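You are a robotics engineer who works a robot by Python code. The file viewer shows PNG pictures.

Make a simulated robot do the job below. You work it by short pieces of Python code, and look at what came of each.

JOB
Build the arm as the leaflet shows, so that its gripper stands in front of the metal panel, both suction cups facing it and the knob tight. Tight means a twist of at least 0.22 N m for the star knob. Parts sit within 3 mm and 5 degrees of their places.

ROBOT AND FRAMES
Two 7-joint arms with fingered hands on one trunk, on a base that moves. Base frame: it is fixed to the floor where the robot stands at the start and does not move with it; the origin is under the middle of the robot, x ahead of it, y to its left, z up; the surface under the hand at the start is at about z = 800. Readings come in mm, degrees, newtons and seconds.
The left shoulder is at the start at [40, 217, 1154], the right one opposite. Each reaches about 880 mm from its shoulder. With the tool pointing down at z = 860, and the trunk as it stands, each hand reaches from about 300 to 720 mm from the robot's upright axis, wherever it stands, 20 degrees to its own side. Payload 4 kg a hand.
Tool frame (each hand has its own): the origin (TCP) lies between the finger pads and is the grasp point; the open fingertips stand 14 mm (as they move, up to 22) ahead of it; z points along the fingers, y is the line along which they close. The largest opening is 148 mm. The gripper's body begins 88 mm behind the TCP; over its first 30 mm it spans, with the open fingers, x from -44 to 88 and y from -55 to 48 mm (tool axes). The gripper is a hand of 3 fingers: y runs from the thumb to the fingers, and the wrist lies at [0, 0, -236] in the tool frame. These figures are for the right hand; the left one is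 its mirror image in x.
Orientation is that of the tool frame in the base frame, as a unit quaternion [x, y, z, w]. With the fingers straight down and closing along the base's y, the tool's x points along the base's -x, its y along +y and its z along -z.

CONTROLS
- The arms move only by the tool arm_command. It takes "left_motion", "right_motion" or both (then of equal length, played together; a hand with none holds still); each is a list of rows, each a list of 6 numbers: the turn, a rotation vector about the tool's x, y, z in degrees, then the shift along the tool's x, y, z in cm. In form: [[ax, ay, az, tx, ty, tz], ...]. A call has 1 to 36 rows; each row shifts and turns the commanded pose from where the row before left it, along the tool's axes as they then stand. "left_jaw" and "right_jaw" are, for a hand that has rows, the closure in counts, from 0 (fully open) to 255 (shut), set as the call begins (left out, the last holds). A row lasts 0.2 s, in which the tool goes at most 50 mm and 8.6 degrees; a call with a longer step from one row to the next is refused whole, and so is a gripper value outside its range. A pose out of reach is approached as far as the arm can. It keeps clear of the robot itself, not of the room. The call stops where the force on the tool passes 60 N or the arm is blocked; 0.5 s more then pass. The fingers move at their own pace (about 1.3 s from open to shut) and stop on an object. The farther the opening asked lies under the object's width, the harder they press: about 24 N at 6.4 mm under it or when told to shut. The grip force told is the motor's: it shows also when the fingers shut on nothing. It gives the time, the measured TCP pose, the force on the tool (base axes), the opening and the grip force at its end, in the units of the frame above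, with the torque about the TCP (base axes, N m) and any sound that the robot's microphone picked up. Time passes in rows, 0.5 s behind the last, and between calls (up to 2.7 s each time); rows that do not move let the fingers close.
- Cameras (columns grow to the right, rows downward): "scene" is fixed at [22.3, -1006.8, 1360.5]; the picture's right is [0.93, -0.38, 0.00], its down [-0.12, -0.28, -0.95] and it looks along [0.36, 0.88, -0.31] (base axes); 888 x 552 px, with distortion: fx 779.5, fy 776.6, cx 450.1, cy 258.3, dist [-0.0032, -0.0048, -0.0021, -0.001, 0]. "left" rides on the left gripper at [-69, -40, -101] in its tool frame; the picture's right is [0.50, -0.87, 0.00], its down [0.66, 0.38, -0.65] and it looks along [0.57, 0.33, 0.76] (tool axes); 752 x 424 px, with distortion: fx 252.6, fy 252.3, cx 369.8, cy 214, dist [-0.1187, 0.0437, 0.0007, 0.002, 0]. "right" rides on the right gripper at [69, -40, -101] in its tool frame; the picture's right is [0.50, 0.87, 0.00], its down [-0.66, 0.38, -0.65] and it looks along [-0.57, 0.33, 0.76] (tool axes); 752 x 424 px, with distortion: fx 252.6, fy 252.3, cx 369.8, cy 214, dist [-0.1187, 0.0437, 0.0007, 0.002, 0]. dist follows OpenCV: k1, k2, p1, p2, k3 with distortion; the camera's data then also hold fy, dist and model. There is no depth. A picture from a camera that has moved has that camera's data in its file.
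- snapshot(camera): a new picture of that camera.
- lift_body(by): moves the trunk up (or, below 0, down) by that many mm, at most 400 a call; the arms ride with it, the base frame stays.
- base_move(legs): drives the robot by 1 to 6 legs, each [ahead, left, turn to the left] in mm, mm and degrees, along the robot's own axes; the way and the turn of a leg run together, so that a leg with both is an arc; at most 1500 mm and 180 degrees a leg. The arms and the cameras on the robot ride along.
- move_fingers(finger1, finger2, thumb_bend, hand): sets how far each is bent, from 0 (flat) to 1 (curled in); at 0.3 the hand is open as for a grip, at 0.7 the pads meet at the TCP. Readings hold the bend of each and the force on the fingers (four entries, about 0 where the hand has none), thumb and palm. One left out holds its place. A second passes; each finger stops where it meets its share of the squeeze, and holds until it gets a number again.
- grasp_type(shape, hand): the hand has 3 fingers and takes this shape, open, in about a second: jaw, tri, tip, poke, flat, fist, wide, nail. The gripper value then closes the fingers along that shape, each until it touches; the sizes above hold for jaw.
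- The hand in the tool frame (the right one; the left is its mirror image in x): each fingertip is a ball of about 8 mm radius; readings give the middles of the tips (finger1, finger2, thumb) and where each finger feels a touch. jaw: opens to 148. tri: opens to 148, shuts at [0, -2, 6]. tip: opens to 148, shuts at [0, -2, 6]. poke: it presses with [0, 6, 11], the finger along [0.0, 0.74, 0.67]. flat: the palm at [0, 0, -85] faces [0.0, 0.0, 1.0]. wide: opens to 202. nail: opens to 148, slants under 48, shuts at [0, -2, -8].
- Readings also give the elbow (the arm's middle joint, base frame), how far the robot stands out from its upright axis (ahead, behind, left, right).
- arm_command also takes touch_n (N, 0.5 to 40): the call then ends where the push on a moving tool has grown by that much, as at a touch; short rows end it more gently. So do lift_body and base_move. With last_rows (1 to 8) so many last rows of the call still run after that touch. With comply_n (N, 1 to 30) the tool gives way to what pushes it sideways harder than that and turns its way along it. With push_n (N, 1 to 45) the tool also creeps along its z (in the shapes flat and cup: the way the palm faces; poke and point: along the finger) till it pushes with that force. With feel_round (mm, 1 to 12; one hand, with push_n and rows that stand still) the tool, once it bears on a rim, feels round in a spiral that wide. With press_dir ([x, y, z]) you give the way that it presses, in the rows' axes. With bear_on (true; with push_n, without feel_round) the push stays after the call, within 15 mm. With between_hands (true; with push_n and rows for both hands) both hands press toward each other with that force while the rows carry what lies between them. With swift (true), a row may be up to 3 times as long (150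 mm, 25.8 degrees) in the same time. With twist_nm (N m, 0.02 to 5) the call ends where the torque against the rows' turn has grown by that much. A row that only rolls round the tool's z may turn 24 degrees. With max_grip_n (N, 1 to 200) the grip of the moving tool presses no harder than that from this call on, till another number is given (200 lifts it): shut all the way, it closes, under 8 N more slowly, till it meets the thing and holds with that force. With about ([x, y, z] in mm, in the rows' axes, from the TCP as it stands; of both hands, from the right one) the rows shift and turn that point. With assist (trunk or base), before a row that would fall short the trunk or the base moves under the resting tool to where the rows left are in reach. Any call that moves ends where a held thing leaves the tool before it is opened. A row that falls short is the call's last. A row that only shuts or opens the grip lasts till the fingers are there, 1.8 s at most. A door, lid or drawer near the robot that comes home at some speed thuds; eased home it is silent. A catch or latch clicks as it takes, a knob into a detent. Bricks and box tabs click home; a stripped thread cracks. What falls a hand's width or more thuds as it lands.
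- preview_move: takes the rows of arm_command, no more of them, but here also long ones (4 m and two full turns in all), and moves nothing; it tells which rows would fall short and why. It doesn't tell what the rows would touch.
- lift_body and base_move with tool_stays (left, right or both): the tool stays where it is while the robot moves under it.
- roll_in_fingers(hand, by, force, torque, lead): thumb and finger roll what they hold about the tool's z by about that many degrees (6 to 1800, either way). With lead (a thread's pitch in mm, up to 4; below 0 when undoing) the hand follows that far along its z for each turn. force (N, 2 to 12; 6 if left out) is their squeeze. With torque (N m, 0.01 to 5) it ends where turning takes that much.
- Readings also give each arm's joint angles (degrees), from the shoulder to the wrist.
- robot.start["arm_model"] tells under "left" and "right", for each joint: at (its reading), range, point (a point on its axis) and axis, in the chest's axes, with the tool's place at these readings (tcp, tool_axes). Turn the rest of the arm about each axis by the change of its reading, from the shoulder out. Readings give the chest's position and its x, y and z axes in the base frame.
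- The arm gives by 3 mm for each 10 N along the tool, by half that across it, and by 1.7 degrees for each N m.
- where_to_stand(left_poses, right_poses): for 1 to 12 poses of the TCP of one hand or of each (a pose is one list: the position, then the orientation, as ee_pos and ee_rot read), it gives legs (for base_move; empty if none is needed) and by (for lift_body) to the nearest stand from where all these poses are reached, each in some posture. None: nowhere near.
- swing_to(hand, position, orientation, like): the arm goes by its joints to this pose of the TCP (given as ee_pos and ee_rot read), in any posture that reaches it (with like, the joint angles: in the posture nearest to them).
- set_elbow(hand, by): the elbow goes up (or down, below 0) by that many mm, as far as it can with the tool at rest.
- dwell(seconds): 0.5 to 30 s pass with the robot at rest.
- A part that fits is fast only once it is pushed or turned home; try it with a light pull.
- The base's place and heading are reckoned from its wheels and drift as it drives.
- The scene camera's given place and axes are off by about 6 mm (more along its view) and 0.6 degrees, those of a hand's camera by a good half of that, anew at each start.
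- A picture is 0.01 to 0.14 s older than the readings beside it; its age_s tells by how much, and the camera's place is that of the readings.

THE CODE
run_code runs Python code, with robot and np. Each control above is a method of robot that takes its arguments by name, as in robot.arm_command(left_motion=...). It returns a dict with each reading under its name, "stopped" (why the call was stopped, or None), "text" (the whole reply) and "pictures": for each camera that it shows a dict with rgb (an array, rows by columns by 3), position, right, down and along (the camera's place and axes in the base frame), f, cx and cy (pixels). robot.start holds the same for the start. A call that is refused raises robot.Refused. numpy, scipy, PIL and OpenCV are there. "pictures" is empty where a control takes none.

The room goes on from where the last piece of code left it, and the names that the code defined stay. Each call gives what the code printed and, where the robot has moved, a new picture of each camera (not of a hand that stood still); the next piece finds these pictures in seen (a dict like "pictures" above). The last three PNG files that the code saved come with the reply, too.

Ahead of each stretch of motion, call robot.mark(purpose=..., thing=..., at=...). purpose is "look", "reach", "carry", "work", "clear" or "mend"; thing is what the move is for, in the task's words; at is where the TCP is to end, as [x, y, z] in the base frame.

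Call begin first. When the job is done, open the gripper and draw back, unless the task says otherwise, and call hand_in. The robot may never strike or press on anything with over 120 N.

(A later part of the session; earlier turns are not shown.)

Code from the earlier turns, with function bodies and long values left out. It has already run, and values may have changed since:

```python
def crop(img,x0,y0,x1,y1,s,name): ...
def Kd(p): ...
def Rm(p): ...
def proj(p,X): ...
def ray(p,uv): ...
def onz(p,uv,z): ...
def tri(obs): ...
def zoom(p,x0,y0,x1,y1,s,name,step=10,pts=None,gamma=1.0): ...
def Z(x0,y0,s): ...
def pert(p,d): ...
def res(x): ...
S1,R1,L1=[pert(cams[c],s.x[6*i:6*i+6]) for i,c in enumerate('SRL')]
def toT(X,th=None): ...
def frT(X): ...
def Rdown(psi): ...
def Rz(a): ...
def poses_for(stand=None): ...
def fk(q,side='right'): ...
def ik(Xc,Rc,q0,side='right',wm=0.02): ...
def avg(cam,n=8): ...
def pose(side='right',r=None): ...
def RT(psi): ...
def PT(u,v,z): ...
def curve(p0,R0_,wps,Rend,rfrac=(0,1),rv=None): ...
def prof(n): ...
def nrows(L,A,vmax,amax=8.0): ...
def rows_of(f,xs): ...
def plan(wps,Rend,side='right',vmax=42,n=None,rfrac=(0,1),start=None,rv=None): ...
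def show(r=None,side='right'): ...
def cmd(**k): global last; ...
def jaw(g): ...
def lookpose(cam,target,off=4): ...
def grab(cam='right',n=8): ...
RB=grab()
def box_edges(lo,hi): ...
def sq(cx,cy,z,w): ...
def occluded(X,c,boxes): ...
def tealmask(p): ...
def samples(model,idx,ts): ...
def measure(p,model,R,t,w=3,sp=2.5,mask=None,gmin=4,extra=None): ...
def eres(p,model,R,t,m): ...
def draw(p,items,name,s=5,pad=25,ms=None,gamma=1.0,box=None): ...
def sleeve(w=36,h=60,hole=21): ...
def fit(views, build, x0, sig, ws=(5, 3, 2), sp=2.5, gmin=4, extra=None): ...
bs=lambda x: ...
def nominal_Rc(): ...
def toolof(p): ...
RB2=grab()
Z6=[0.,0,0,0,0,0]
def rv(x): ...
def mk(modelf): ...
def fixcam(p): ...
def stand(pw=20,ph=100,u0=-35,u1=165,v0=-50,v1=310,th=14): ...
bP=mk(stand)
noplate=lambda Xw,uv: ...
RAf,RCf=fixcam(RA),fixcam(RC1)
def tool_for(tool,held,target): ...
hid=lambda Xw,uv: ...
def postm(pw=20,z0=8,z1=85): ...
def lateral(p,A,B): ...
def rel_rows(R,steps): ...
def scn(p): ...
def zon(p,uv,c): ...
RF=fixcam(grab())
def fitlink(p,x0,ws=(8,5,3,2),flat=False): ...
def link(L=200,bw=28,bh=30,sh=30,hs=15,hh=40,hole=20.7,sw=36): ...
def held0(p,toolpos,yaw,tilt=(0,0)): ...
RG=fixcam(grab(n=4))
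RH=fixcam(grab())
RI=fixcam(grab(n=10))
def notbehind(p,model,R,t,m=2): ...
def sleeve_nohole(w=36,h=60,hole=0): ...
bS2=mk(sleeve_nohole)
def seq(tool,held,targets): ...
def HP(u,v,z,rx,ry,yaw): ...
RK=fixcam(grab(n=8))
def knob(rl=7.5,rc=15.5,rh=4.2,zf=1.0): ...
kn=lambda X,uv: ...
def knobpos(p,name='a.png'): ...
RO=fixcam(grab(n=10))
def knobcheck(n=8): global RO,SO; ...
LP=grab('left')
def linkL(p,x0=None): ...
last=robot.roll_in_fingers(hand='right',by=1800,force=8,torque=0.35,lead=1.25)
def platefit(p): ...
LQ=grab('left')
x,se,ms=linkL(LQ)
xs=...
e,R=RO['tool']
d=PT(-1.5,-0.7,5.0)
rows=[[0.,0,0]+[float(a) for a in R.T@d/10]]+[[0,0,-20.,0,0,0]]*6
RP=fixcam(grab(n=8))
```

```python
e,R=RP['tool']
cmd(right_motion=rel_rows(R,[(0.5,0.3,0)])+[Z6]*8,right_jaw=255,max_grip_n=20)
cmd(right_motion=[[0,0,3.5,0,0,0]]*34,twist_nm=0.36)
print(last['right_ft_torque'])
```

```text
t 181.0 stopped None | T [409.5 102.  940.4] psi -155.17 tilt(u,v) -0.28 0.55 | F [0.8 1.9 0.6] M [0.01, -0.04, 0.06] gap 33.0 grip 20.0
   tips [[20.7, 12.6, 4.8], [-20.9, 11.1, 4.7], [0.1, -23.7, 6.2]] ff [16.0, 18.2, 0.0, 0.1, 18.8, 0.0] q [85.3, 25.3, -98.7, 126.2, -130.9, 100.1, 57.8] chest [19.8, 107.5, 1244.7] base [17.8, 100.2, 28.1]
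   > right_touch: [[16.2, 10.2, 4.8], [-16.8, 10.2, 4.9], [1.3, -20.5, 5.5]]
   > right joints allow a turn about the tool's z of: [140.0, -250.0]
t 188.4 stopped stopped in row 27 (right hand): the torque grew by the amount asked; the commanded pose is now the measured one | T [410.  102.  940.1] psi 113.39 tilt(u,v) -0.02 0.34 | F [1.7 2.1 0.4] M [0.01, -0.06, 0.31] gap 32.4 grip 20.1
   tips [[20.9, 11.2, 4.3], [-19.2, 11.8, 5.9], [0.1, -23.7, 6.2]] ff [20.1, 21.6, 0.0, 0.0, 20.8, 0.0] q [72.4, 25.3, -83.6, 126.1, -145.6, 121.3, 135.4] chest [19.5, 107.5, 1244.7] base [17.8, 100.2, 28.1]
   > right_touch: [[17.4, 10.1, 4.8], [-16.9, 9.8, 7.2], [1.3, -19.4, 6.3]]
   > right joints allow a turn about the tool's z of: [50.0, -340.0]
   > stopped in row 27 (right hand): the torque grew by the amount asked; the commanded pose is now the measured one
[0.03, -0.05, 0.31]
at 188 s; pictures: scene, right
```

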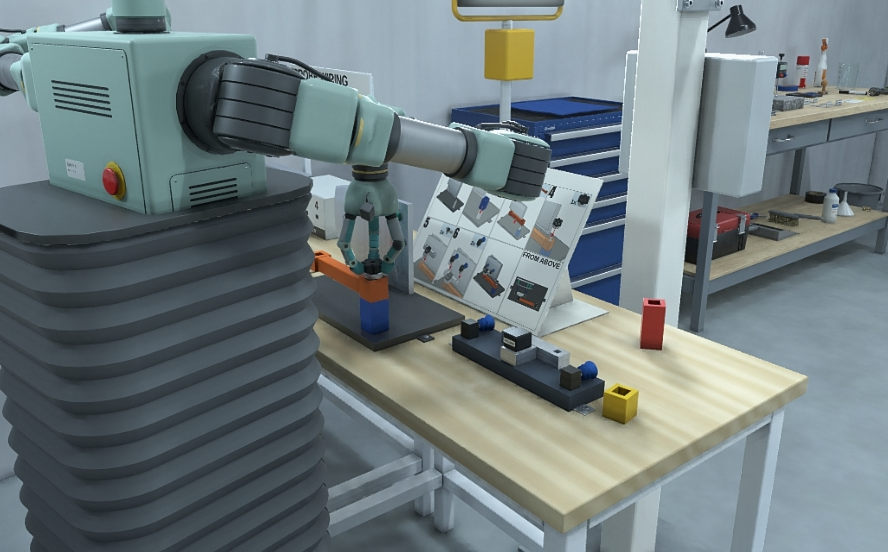

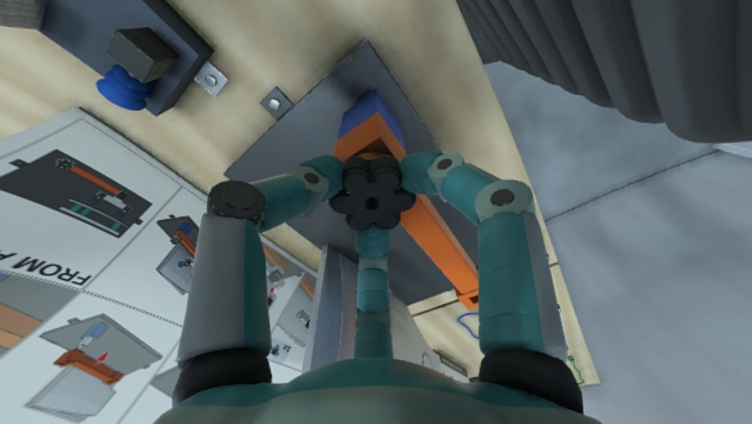

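```python
RQ=fixcam(grab(n=8)); LQ=grab('left')
x,se,ms=linkL(LQ); print(x[:6],se,proj(LQ,[PT(*se)]))
x,ms=fitlink(RQ,[410.2,101.5,876.5,-0.3,0,-0.4],ws=(3,2)); print('link',x[:6]); print('plate',platefit(RQ)[:6])
zoom(RCf,40,20,310,170,5,'a.png',gamma=0.8)
zoom(fixcam(RB),420,0,680,260,4,'b.png',step=20,gamma=0.7)
zoom(RF,550,60,752,290,5,'c.png',step=20,gamma=0.7)
```

```text
n [104] med err [0.15]
[413.95  98.9  868.87  -0.79  -0.19  -1.78] [420.07 299.17 894.15] [[376.82 132.29]]
n [132] med err [0.14]
link [410.31  99.78 877.34   0.18  -0.18  -0.94]
n [76] med err [0.44]
plate [410.18 101.19 815.5    0.    -0.     0.49]
at 188 s; pictures: a.png, b.png, c.png
```

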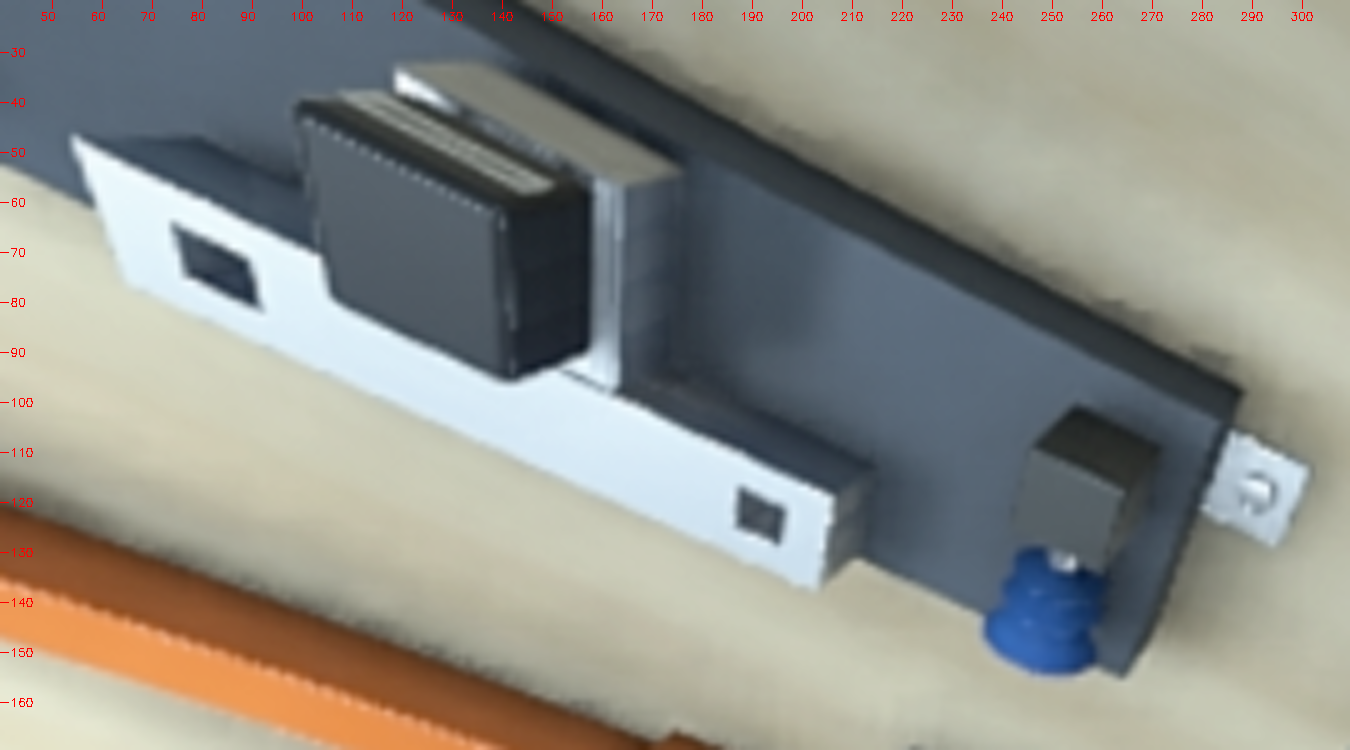

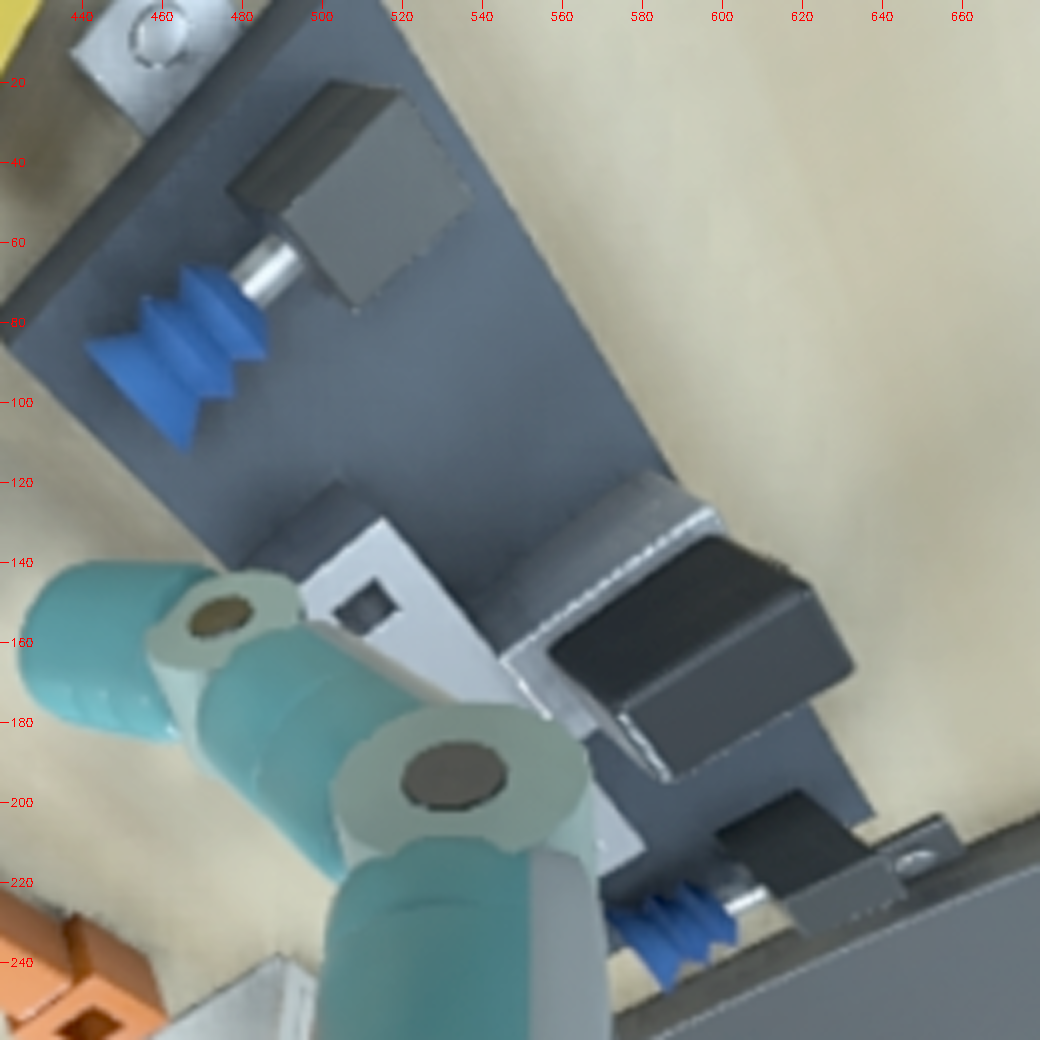

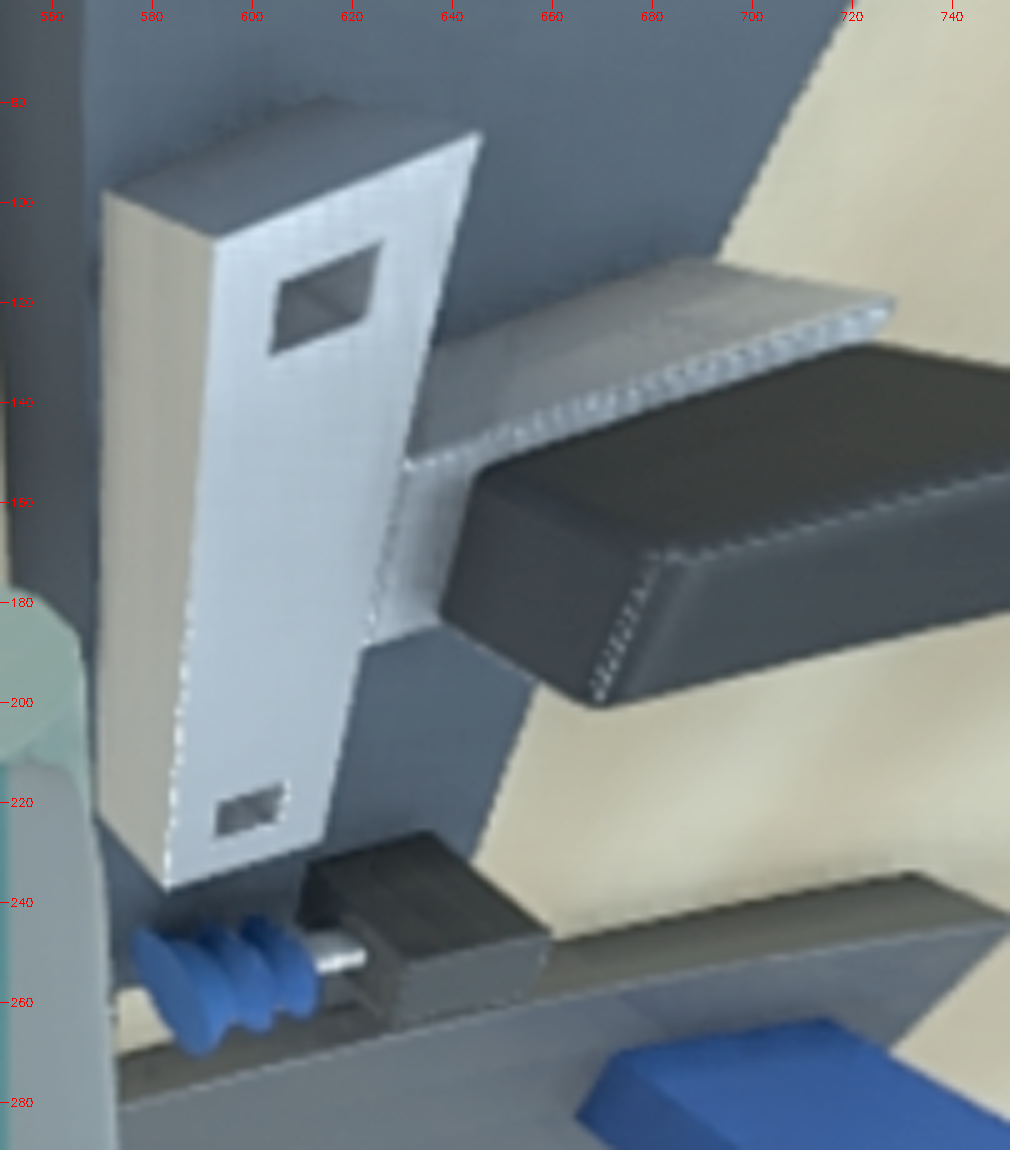

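```python
za=Z(40,20,5); zb=Z(420,0,4); zc=Z(550,60,5); RBf=fixcam(RB)
def t3(*obs): 
    X,r=tri(obs); return np.round(toT(X),1)
print('bar -u -v top',t3((RCf,za(72,133)),(RF,zc(483,133)),(RBf,zb(386,518))))
print('bar +u -v top',t3((RCf,za(127,283)),(RF,zc(217,241))))
print('bar -u +v top',t3((RCf,za(836,497)),(RF,zc(323,839)),(RBf,zb(645,847))))
print('bar +u +v top',t3((RCf,za(817,588)),(RF,zc(165,888))))
print('holes',t3((RCf,za(217,265)),(RF,zc(326,298)),(RBf,zb(366,607))),t3((RCf,za(760,516)),(RF,zc(250,810))))
print('stem -u -v top',t3((RCf,za(394,66)),(RF,zc(895,299)),(RBf,zb(717,508))))
print('stem junction',t3((RF,zc(407,462)),(RBf,zb(502,655))))
print('box top +u -v',t3((RCf,za(330,298)),(RF,zc(665,555)),(RBf,zb(620,708))),'box +u +v',t3((RCf,za(510,382)),(RF,zc(592,710)),(RBf,zb(667,782))),'box -u -v',t3((RCf,za(296,105)),(RBf,zb(808,587))))
print('bar bottom +u -v',toT(zon(RF,zc(104,190),PT(560,-222,0)) ) if 0 else zon(RF,zc(104,190),PT(560,-222,0)))
print('cupL -u+v top',t3((RCf,za(1122,488)),(RF,zc(545,1003))),'cupL -u -v',t3((RCf,za(1030,446)),(RF,zc(550,932))))
print('cupR top',toT(onz(RBf,[zb(400,88),zb(473,203),zb(356,310),zb(283,214)],850)),'lip',toT(onz(RBf,[zb(84,342),zb(186,452)],838)))
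```

```text
bar -u -v top [ 532.2 -223.   848.5]
bar +u -v top [ 559.  -223.1  848.7]
bar -u +v top [531.5 -93.6 849. ]
bar +u +v top [557.7 -93.8 849.5]
holes [ 545.1 -208.7  848.5] [ 545.1 -108.7  849.5]
stem -u -v top [ 487.8 -176.   848.9]
stem junction [ 530.2 -175.2  847.3]
box top +u -v [ 523.4 -172.2  874.2] box +u +v [ 523.7 -144.9  873.8] box -u -v [ 490.6 -172.1  874.2]
bar bottom +u -v [ 558.55 -223.43  827.01]
cupL -u+v top [493.6 -33.8 858.7] cupL -u -v [495.5 -54.7 856.1]
cupR top [[ 494.25 -283.35  850.  ]
 [ 494.28 -260.95  850.  ]
 [ 515.36 -261.07  850.  ]
 [ 515.32 -282.41  850.  ]] lip [[ 549.27 -287.3   838.  ]
 [ 549.6  -257.25  838.  ]]
at 188 s; pictures: none, as the robot has not moved
```

```python
def head(c0=22.5,c1=48.5,cl=130,ch=22,hu=35.5,hv=50,hs=10.5,s0=-21.5,sw=36,b0=-19,b1=14,bw=28,bt=48):
    B=[((c0,-cl/2,0),(c1,cl/2,ch)),((s0,-sw/2,0),(c0,sw/2,ch)),((b0,-bw/2,ch),(b1,bw/2,bt))]
    E=box_edges(*B[0])+[e for e in box_edges(*B[1]) if not(e[0][0]==c0 and e[1][0]==c0)]+box_edges(*B[2])+sq(hu,hv,ch,hs)+sq(hu,-hv,ch,hs)
    return dict(B=B,E=E)
bH=mk(head)
H0=[509.5,-158.5,827,0,0,0.3,22.5,48.5,130,22,35.5,50,10.5,-21.5,36,-19,14,28,48]
res_=[]
for nm,p in (('a',RF),('b',RCf),('c',RBf),('d',RG),('e',RH)):
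    x,ms=fit([p],bH,H0,[5,5,3,0.3,0.3,1,0.01,1,0.01,1,1,0.01,1,2,1,2,2,2,2],ws=(4,2,1.5),gmin=3); print(x); res_.append(x)
    if nm in 'abc': draw(p,[bH(x)],nm+'.png',s=6,ms=ms,gamma=0.8)
def cup(w=22,l=22,h=26):
    B=[((-l/2,-w/2,0),(l/2,w/2,h))]
    return dict(B=B+[((l/2,-4,h/2-4),(l/2+10,4,h/2+4)),((l/2+10,-13,0),(l/2+34,13,h))],E=box_edges(*B[0]))
bC=mk(cup)
for p,c in ((RBf,[505,-272]),(fixcam(RB2),[505,-272]),(RCf,[505,-44]),(RH,[505,-44]),(RI,[505,-44]),(RQ,[505,-44])):
    x,ms=fit([p],bC,[*c,826.5,0,0,0.3,22,22,26],[5,5,0.5,0.3,0.3,2,1,1,2],ws=(4,2,1.5),gmin=2); print(x)
```

```text
n [509] med err [0.18]
[ 508.7  -157.06  826.5     0.81   -0.03   -0.1    22.5    48.97  130.     21.37   35.65   50.     10.83  -23.01   35.34  -21.45   14.79   25.93   47.7 ]
a.png origin 543 53 scale 5
n [389] med err [0.13]
[ 511.64 -159.05  825.17    0.31   -0.34    0.48   22.5    48.3   130.     22.64   35.49   50.     10.5   -21.55   37.06  -19.2    13.51   26.46   49.4 ]
b.png origin 28 6 scale 6
n [277] med err [0.21]
[ 508.8  -159.26  830.8     0.46    0.08    0.39   22.5    48.48  130.     18.98   35.34   50.     10.01  -21.5    37.81  -19.76   15.26   27.03   43.27]
c.png origin 454 91 scale 6
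n [480] med err [0.21]
[ 508.63 -157.36  827.15    0.71   -0.27    0.28   22.5    48.78  130.     19.99   35.57   50.     10.65  -21.49   35.54  -19.02   14.51   27.2    45.63]
n [338] med err [0.1]
[ 510.31 -158.54  827.84   -0.27    0.33    0.15   22.5    48.67  130.     22.08   35.62   50.     10.51  -21.5    34.5   -19.     14.     28.     48.  ]
n [94] med err [0.2]
[ 505.52 -273.99  826.46   -0.15    0.05   -0.1    20.71   21.27   27.92]
n [135] med err [0.18]
[ 505.27 -274.14  826.44    0.17    0.28    0.51   21.31   21.89   25.16]
n [56] med err [0.25]
[507.01 -44.24 826.53   0.16  -0.03   0.14  21.7   22.2   28.91]
n [78] med err [0.19]
[507.05 -43.93 826.52   0.07   0.03  -0.15  21.61  21.87  28.64]
n [100] med err [0.21]
[507.31 -43.68 826.51  -0.11   0.29  -0.61  21.41  21.58  27.86]
n [118] med err [0.29]
[504.05 -42.76 826.51  -0.05   0.27   0.13  20.92  21.1   33.11]
at 188 s; pictures: a.png, b.png, c.png
```

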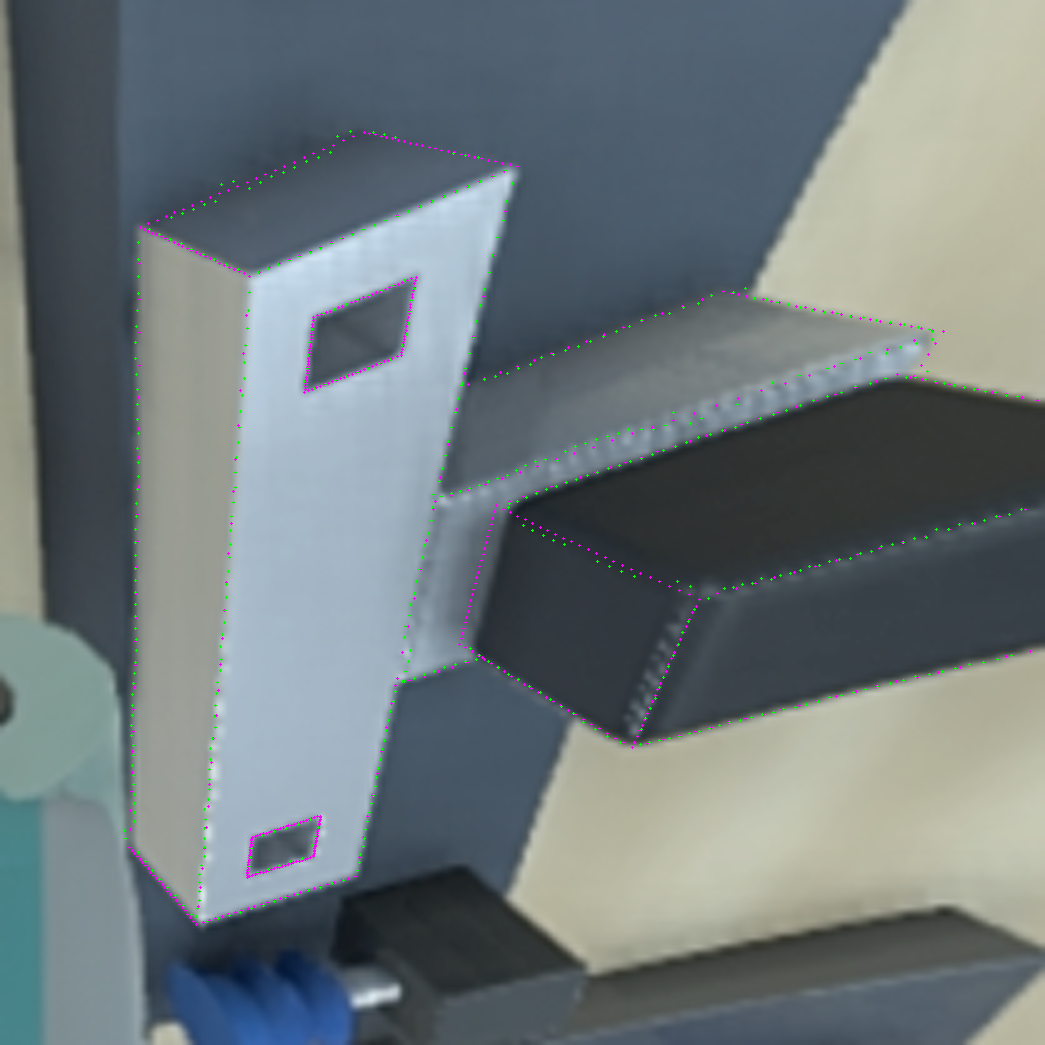

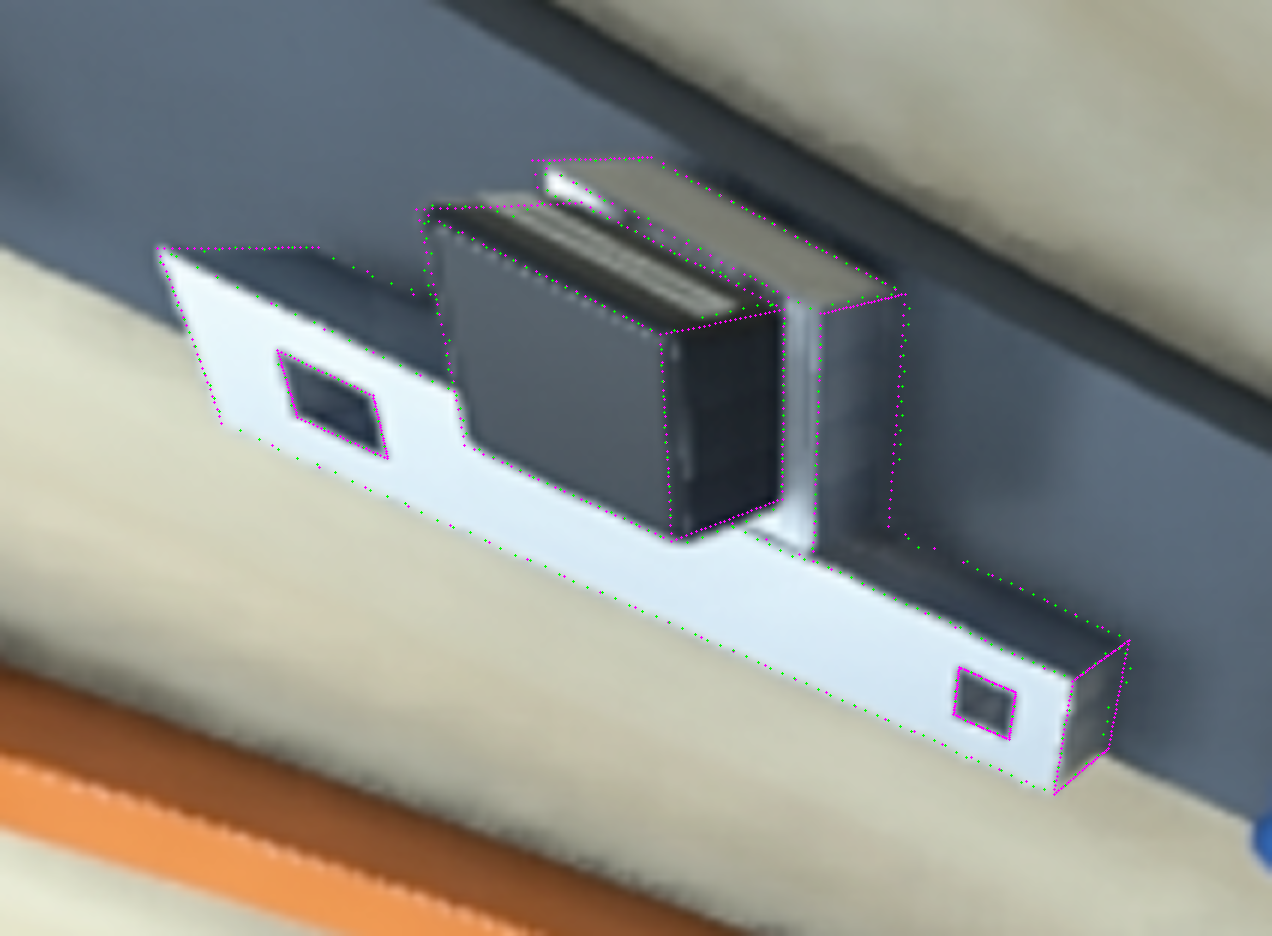

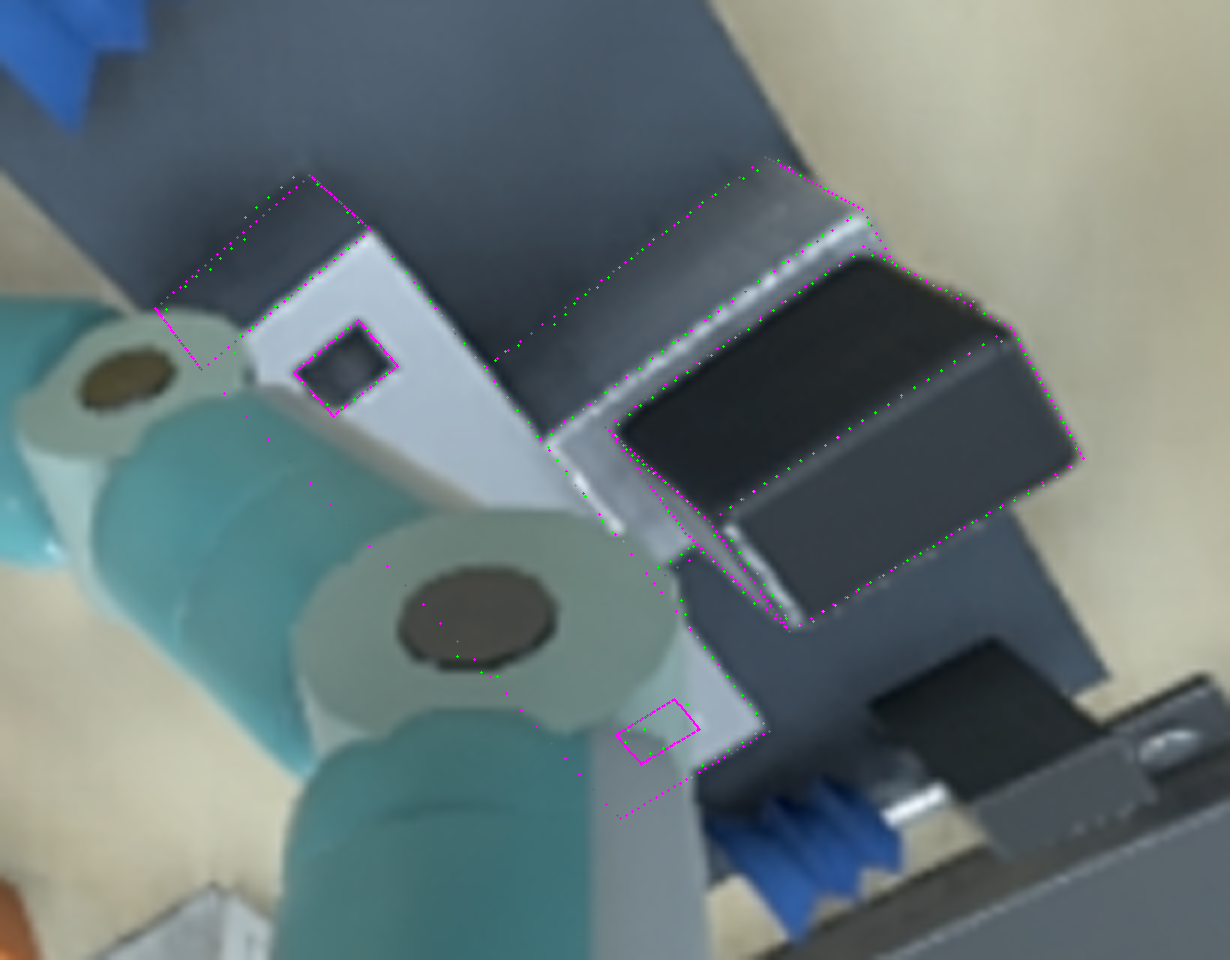

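```python
print('marks',t3((RK,(425.5,268)),(S1,(372.8,232))),t3((RK,(480.5,276)),(S1,(346,221))))
print('panel top edge',t3((RK,(396,356)),(RAf,(424,183))))
e,R=RQ['tool']; T0=toT(e)
robot.mark(purpose='clear',thing='star knob',at=[float(a) for a in PT(T0[0],T0[1],985)])
cmd(right_motion=[Z6],right_jaw=jaw(58))
robot.mark(purpose='reach',thing='gripper head',at=[float(a) for a in PT(504,-158.5,869)])
rows=plan([PT(T0[0],T0[1],1000),PT(500,-150,960),PT(504,-158.5,915)],RT(120.3),start=(e,R),rfrac=(0.15,0.9),vmax=38)
cmd(right_motion=rows)
RR=fixcam(grab(n=8))
HD=np.array([22.5,48.6,130,22,35.55,50,10.55,-21.5,36,-19.2,14.5,27.5,48])
x,ms=fit([RR],bH,np.r_[509.5,-158.5,827,0,0,0.3,HD],[5,5,3,0.3,0.3,1,0.01,0.5,0.01,1,0.5,0.01,0.5,2,1,2,2,2,2],ws=(4,2,1.5),gmin=3); print(x); xh=x
draw(RR,[bH(x)],'a.png',s=6,ms=ms,gamma=0.8)
```

```text
marks [516.9 264.  935.5] [531.1 392.3 926.3]
panel top edge [ 525.8  196.8 1029. ]
t 189.7 stopped None | T [409.9 101.7 940.1] psi 112.92 tilt(u,v) -0.12 0.11 | F [ 0.2  0.1 -1.6] M [-0.01, 0.0, 0.02] gap 59.1 grip 0.1
   tips [[32.5, 17.9, 6.0], [-33.6, 18.9, 6.1], [0.2, -37.2, 5.4]] ff [0.0, 0.0, 0.0, 0.0, 0.0, 0.0] q [72.3, 25.3, -83.4, 125.9, -145.6, 121.4, 135.7] chest [19.5, 107.0, 1244.7] base [17.8, 100.2, 28.1]
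   > right joints allow a turn about the tool's z of: [50.0, -340.0]
t 193.2 stopped None | T [ 500.5 -158.8  916.9] psi 119.56 tilt(u,v) -0.20 -0.25 | F [-0.3  0.6  0.6] M [-0.02, -0.01, -0.02] gap 59.0 grip 0.2
   tips [[32.5, 17.9, 6.0], [-33.6, 18.9, 6.1], [0.2, -37.2, 5.4]] ff [0.0, 0.0, 0.0, 0.0, 0.1, 0.0] q [68.6, 66.6, -81.3, 119.4, -134.5, 102.2, 92.9] chest [19.3, 104.9, 1243.9] base [17.8, 100.2, 28.1]
   > right joints allow a turn about the tool's z of: [100.0, -280.0]
n [405] med err [0.13]
[ 510.68 -157.97  828.38    0.57   -0.44    0.45   22.5    48.35  130.     20.46   35.5    50.     10.49  -22.8    35.57  -21.2    14.57   27.3    46.16]
a.png origin 225 59 scale 5
at 193 s; pictures: scene, right, a.png
```

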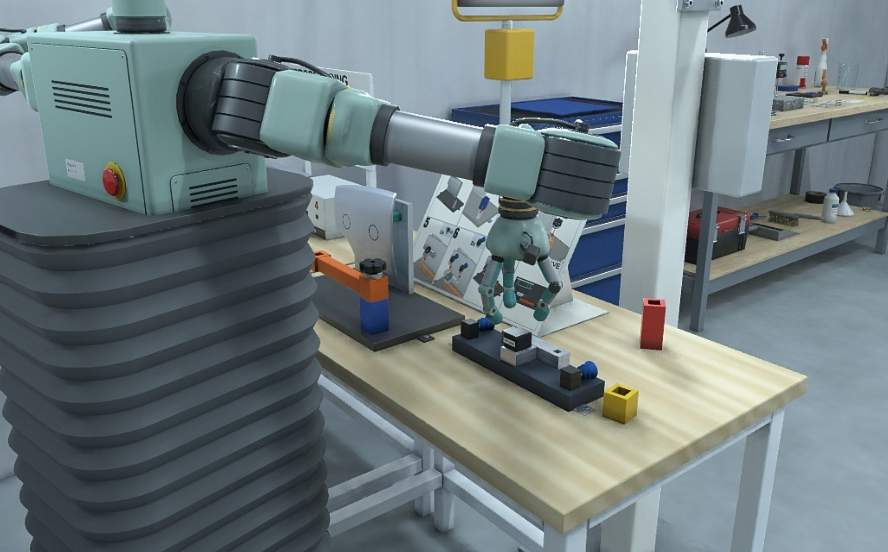

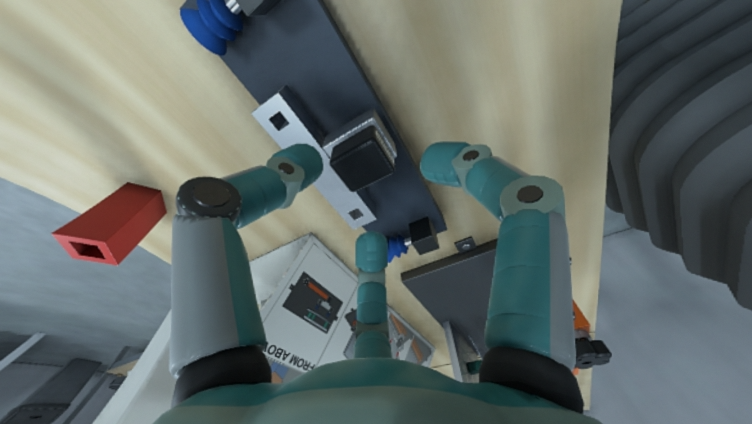

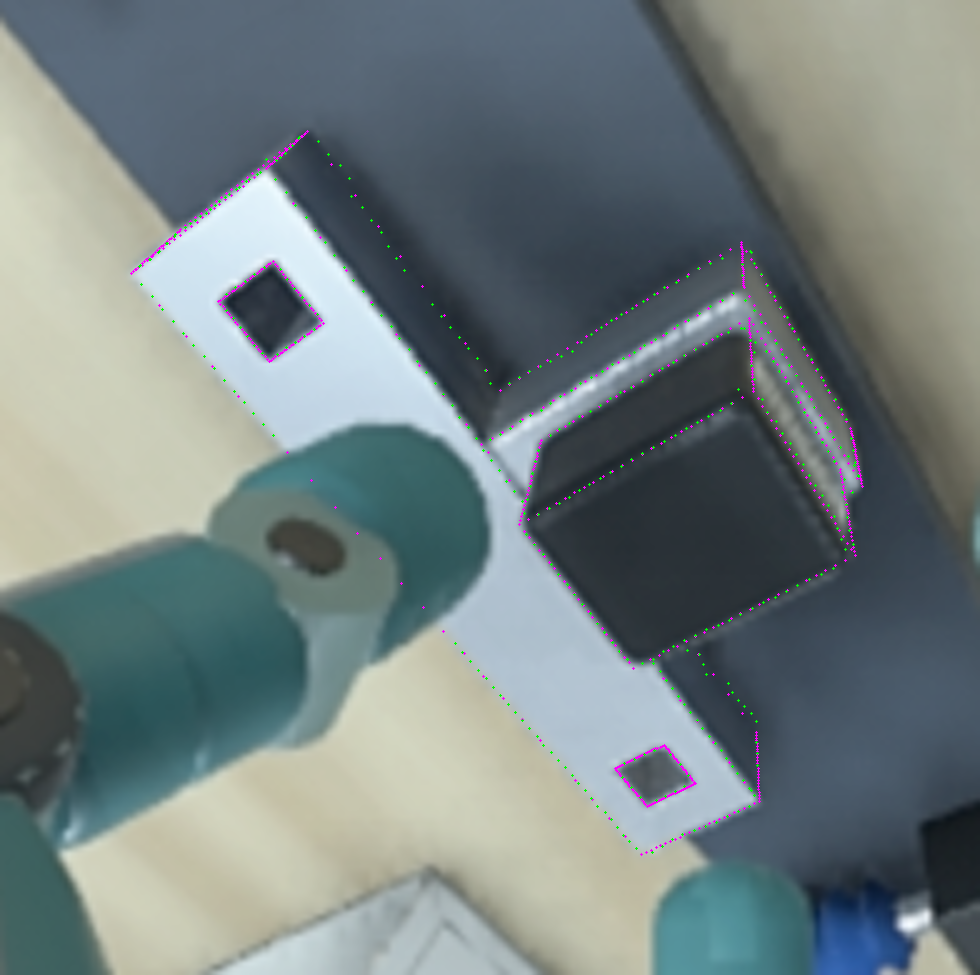

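```python
tgt=PT(505.0,-158.0,868.5)
cmd(right_motion=plan([tgt+[0,0,24],tgt],RT(120.4),start=RR['tool'],vmax=18))
RS=fixcam(grab(n=6))
HD=np.array([22.5,48.5,130,21.5,35.5,50,10.5,-22.5,36,-20.5,14.5,27.5,47.3])
def head2(*d):
    m=head(*d); B=m['B']; d=list(d)
    E=[e for e in box_edges(*B[0]) if e[0][2]>0 or e[1][2]>0]+sq(d[4],d[5],d[3],d[6])+sq(d[4],-d[5],d[3],d[6])
    E+=[e for e in box_edges(*B[1]) if not(e[0][0]==d[0] and e[1][0]==d[0]) and not (e[0][2]>0 and e[1][2]>0)]
    return dict(B=B,E=E)
bH2=mk(head2)
def fithead(p,x0,ws=(6,4,2,1.5),tilt=6,full=False):
    return fit([p],bH if full else bH2,np.r_[x0[:6],HD],[8,8,8,tilt,tilt,6]+[0.01]*13,ws=ws,gmin=3)
x,ms=fithead(RS,[510.5,-158,827.3,0.3,-0.2,0.4],full=True,tilt=0.4); print(x[:6]); e,R=RS['tool']; _,Rh,th=bH(x); print('tcp in head',Rh.T@(e-th))
```

```text
t 194.5 stopped None | T [ 503.2 -157.8  867.5] psi 120.58 tilt(u,v) -0.11 -0.01 | F [-0.6  0.1  0.3] M [-0.01, -0.01, -0.01] gap 59.0 grip 0.1
   tips [[32.5, 17.9, 6.0], [-33.6, 18.9, 6.1], [0.2, -37.2, 5.4]] ff [0.1, 0.1, 0.0, 0.0, 0.0, 0.0] q [62.3, 64.8, -82.1, 115.3, -136.6, 95.1, 93.6] chest [19.4, 104.9, 1243.9] base [17.9, 100.2, 28.1]
   > right joints allow a turn about the tool's z of: [100.0, -280.0]
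n [409] med err [0.33]
[ 509.44 -158.57  826.69    0.92   -0.47    0.77]
tcp in head [-5.45  1.18 39.81]
at 194 s; pictures: scene, right
```

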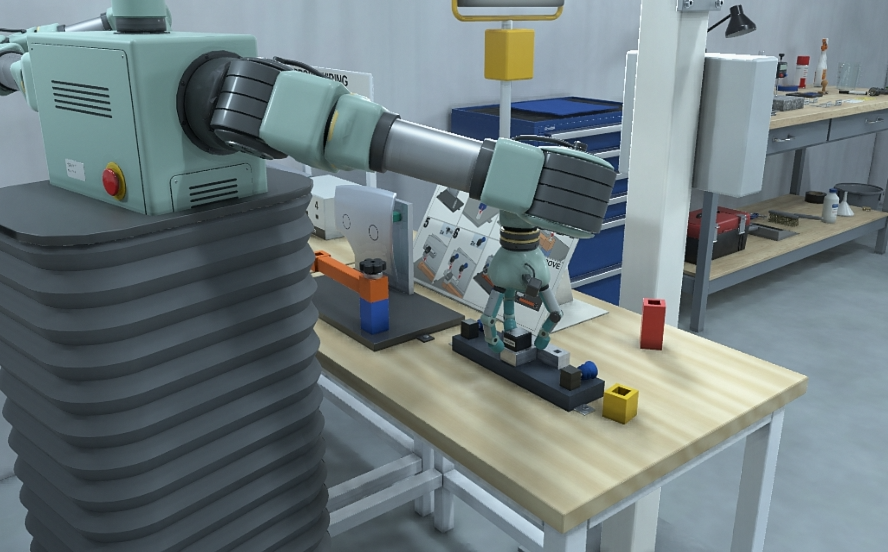

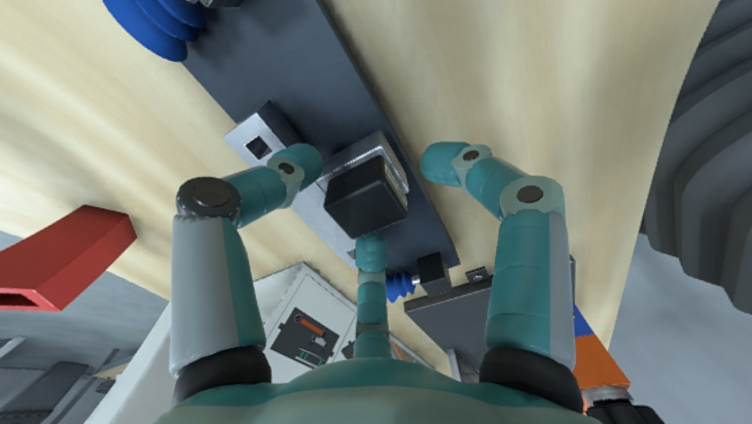

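```python
cmd(right_motion=rel_rows(R,[(0,-0.8,1.2)])+[Z6]*10,right_jaw=255,max_grip_n=16)
RS2=fixcam(grab(n=6))
x,ms=fithead(RS2,x,full=True); print(x[:6]); e,R=RS2['tool']; _,Rh,th=bH(x); print('tcp in head',Rh.T@(e-th)); draw(RS2,[bH(x)],'a.png',s=6,ms=ms,gamma=0.8); xh=x
```

```text
t 197.2 stopped None | T [ 504.  -160.1  868.5] psi 120.58 tilt(u,v) -0.13 0.10 | F [-0.6  0.3 -0.4] M [0.01, -0.01, -0.01] gap 31.1 grip 13.7
   tips [[16.3, 8.8, 4.6], [-19.9, 13.0, 5.0], [-0.3, -22.2, 4.7]] ff [9.2, 9.3, 0.0, 0.0, 9.2, 0.1] q [62.4, 64.9, -82.0, 115.3, -136.5, 95.2, 93.5] chest [19.2, 104.8, 1243.9] base [17.8, 100.2, 28.1]
   > right_touch: [[11.3, 7.0, 5.7], [-18.1, 7.6, 4.7], [-3.0, -16.7, 4.7]]
   > right joints allow a turn about the tool's z of: [100.0, -280.0]
n [316] med err [0.28]
[ 510.47 -159.23  829.19    0.88    0.12    1.07]
tcp in head [-6.75  0.62 39.55]
a.png origin 196 76 scale 5
at 197 s; pictures: scene, right, a.png
```

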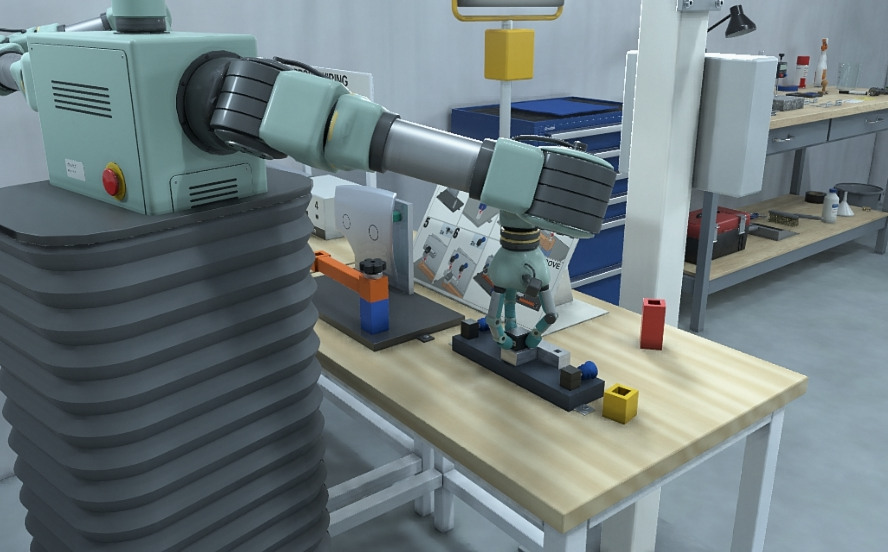

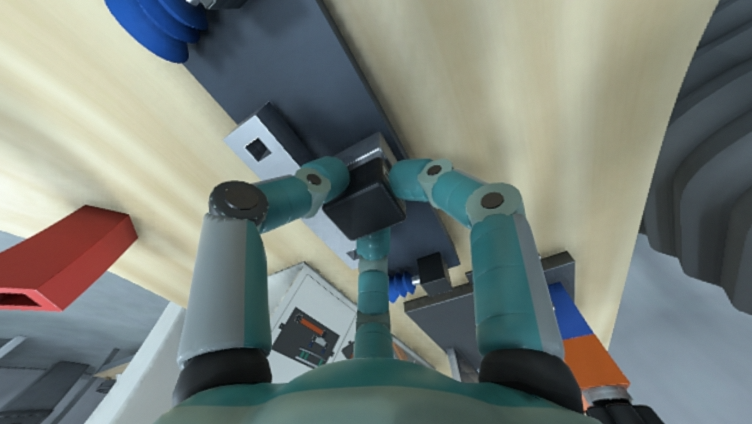

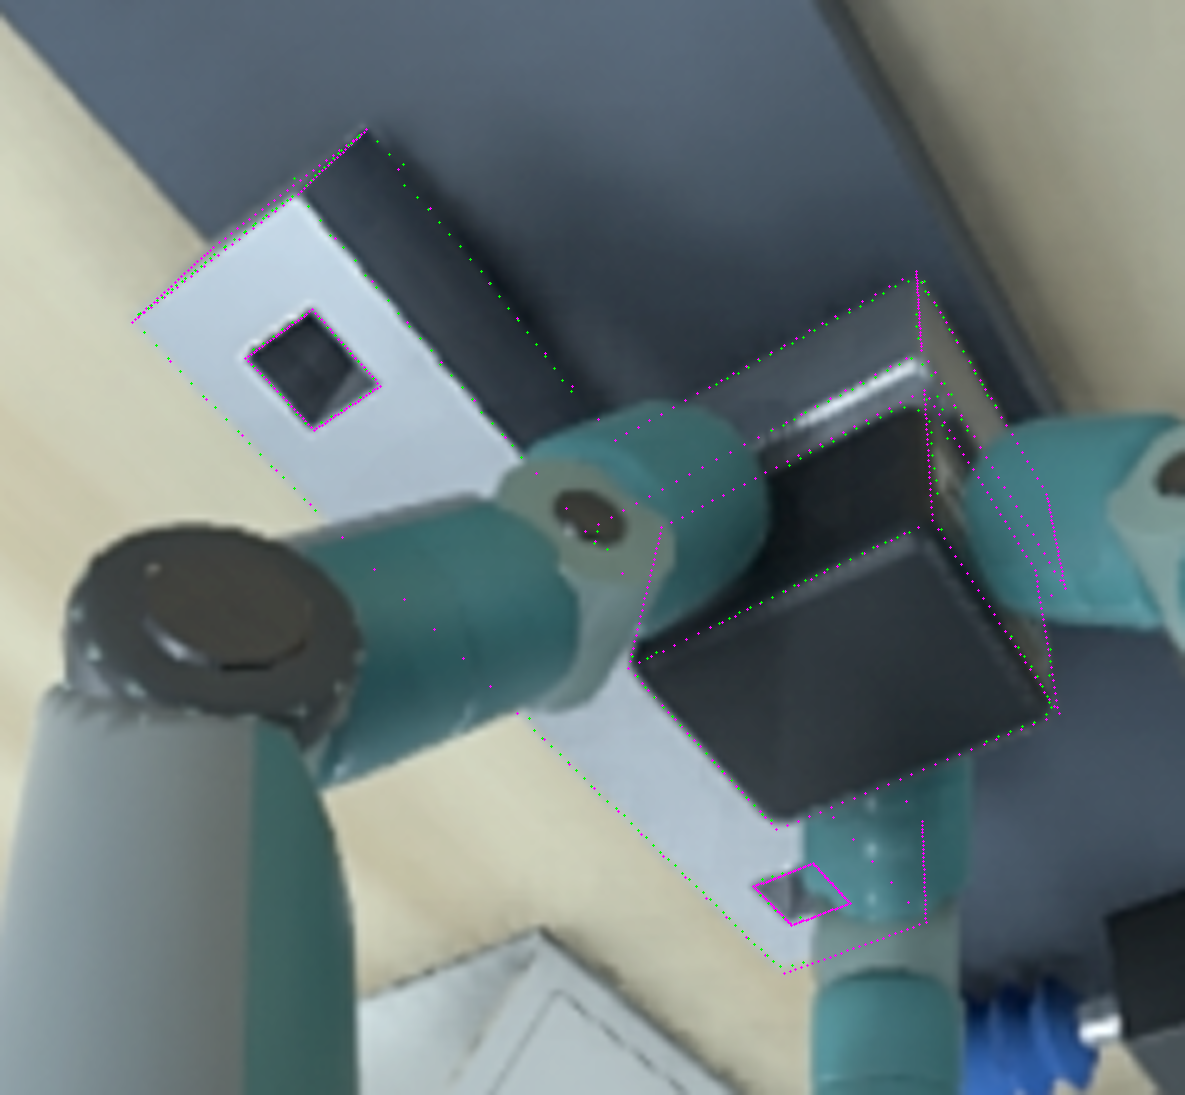

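```python
robot.mark(purpose='carry',thing='gripper head',at=[float(a) for a in PT(412,301,945)])
cmd(right_motion=rel_rows(R,[(0,0,3),(0,0,4)]+[(0,0,5)]*9),touch_n=12)
RT_=fixcam(grab(n=8)); ST=scn(grab('scene',6))
e,R=RT_['tool']
x,ms=fithead(RT_,[*(toT(e)+[6.75,-0.6,-39.5]),0.9,0,1],full=True); print(x[:6]); _,Rh,th=bH(x); print('tcp in head',Rh.T@(e-th)); draw(RT_,[bH(x)],'a.png',s=6,ms=ms,gamma=0.7,pad=50); xh=x
zoom(ST,480,290,580,380,11,'b.png',step=5,gamma=0.7)
```

```text
t 199.8 stopped None | T [ 505.6 -159.7  919. ] psi 120.53 tilt(u,v) 0.30 0.38 | F [ 0.2 -0.4 -2.6] M [-0.04, 0.03, 0.01] gap 31.1 grip 16.5
   tips [[13.3, 8.4, 3.4], [-21.2, 12.5, 5.8], [-0.3, -22.2, 4.7]] ff [8.8, 14.2, 0.0, 0.1, 14.0, 0.0] q [68.4, 66.9, -80.2, 118.9, -134.4, 102.3, 91.1] chest [19.6, 104.8, 1243.9] base [17.8, 100.2, 28.1]
   > right_touch: [[7.9, 4.5, 4.4], [-18.3, 8.1, 5.1], [-3.6, -18.4, 5.2]]
   > right joints allow a turn about the tool's z of: [110.0, -280.0]
n [310] med err [0.24]
[ 512.21 -159.29  879.61    0.4     6.98   -0.05]
tcp in head [-10.97   0.4   39.27]
a.png origin 175 46 scale 4
at 200 s; pictures: scene, right, a.png, b.png
```

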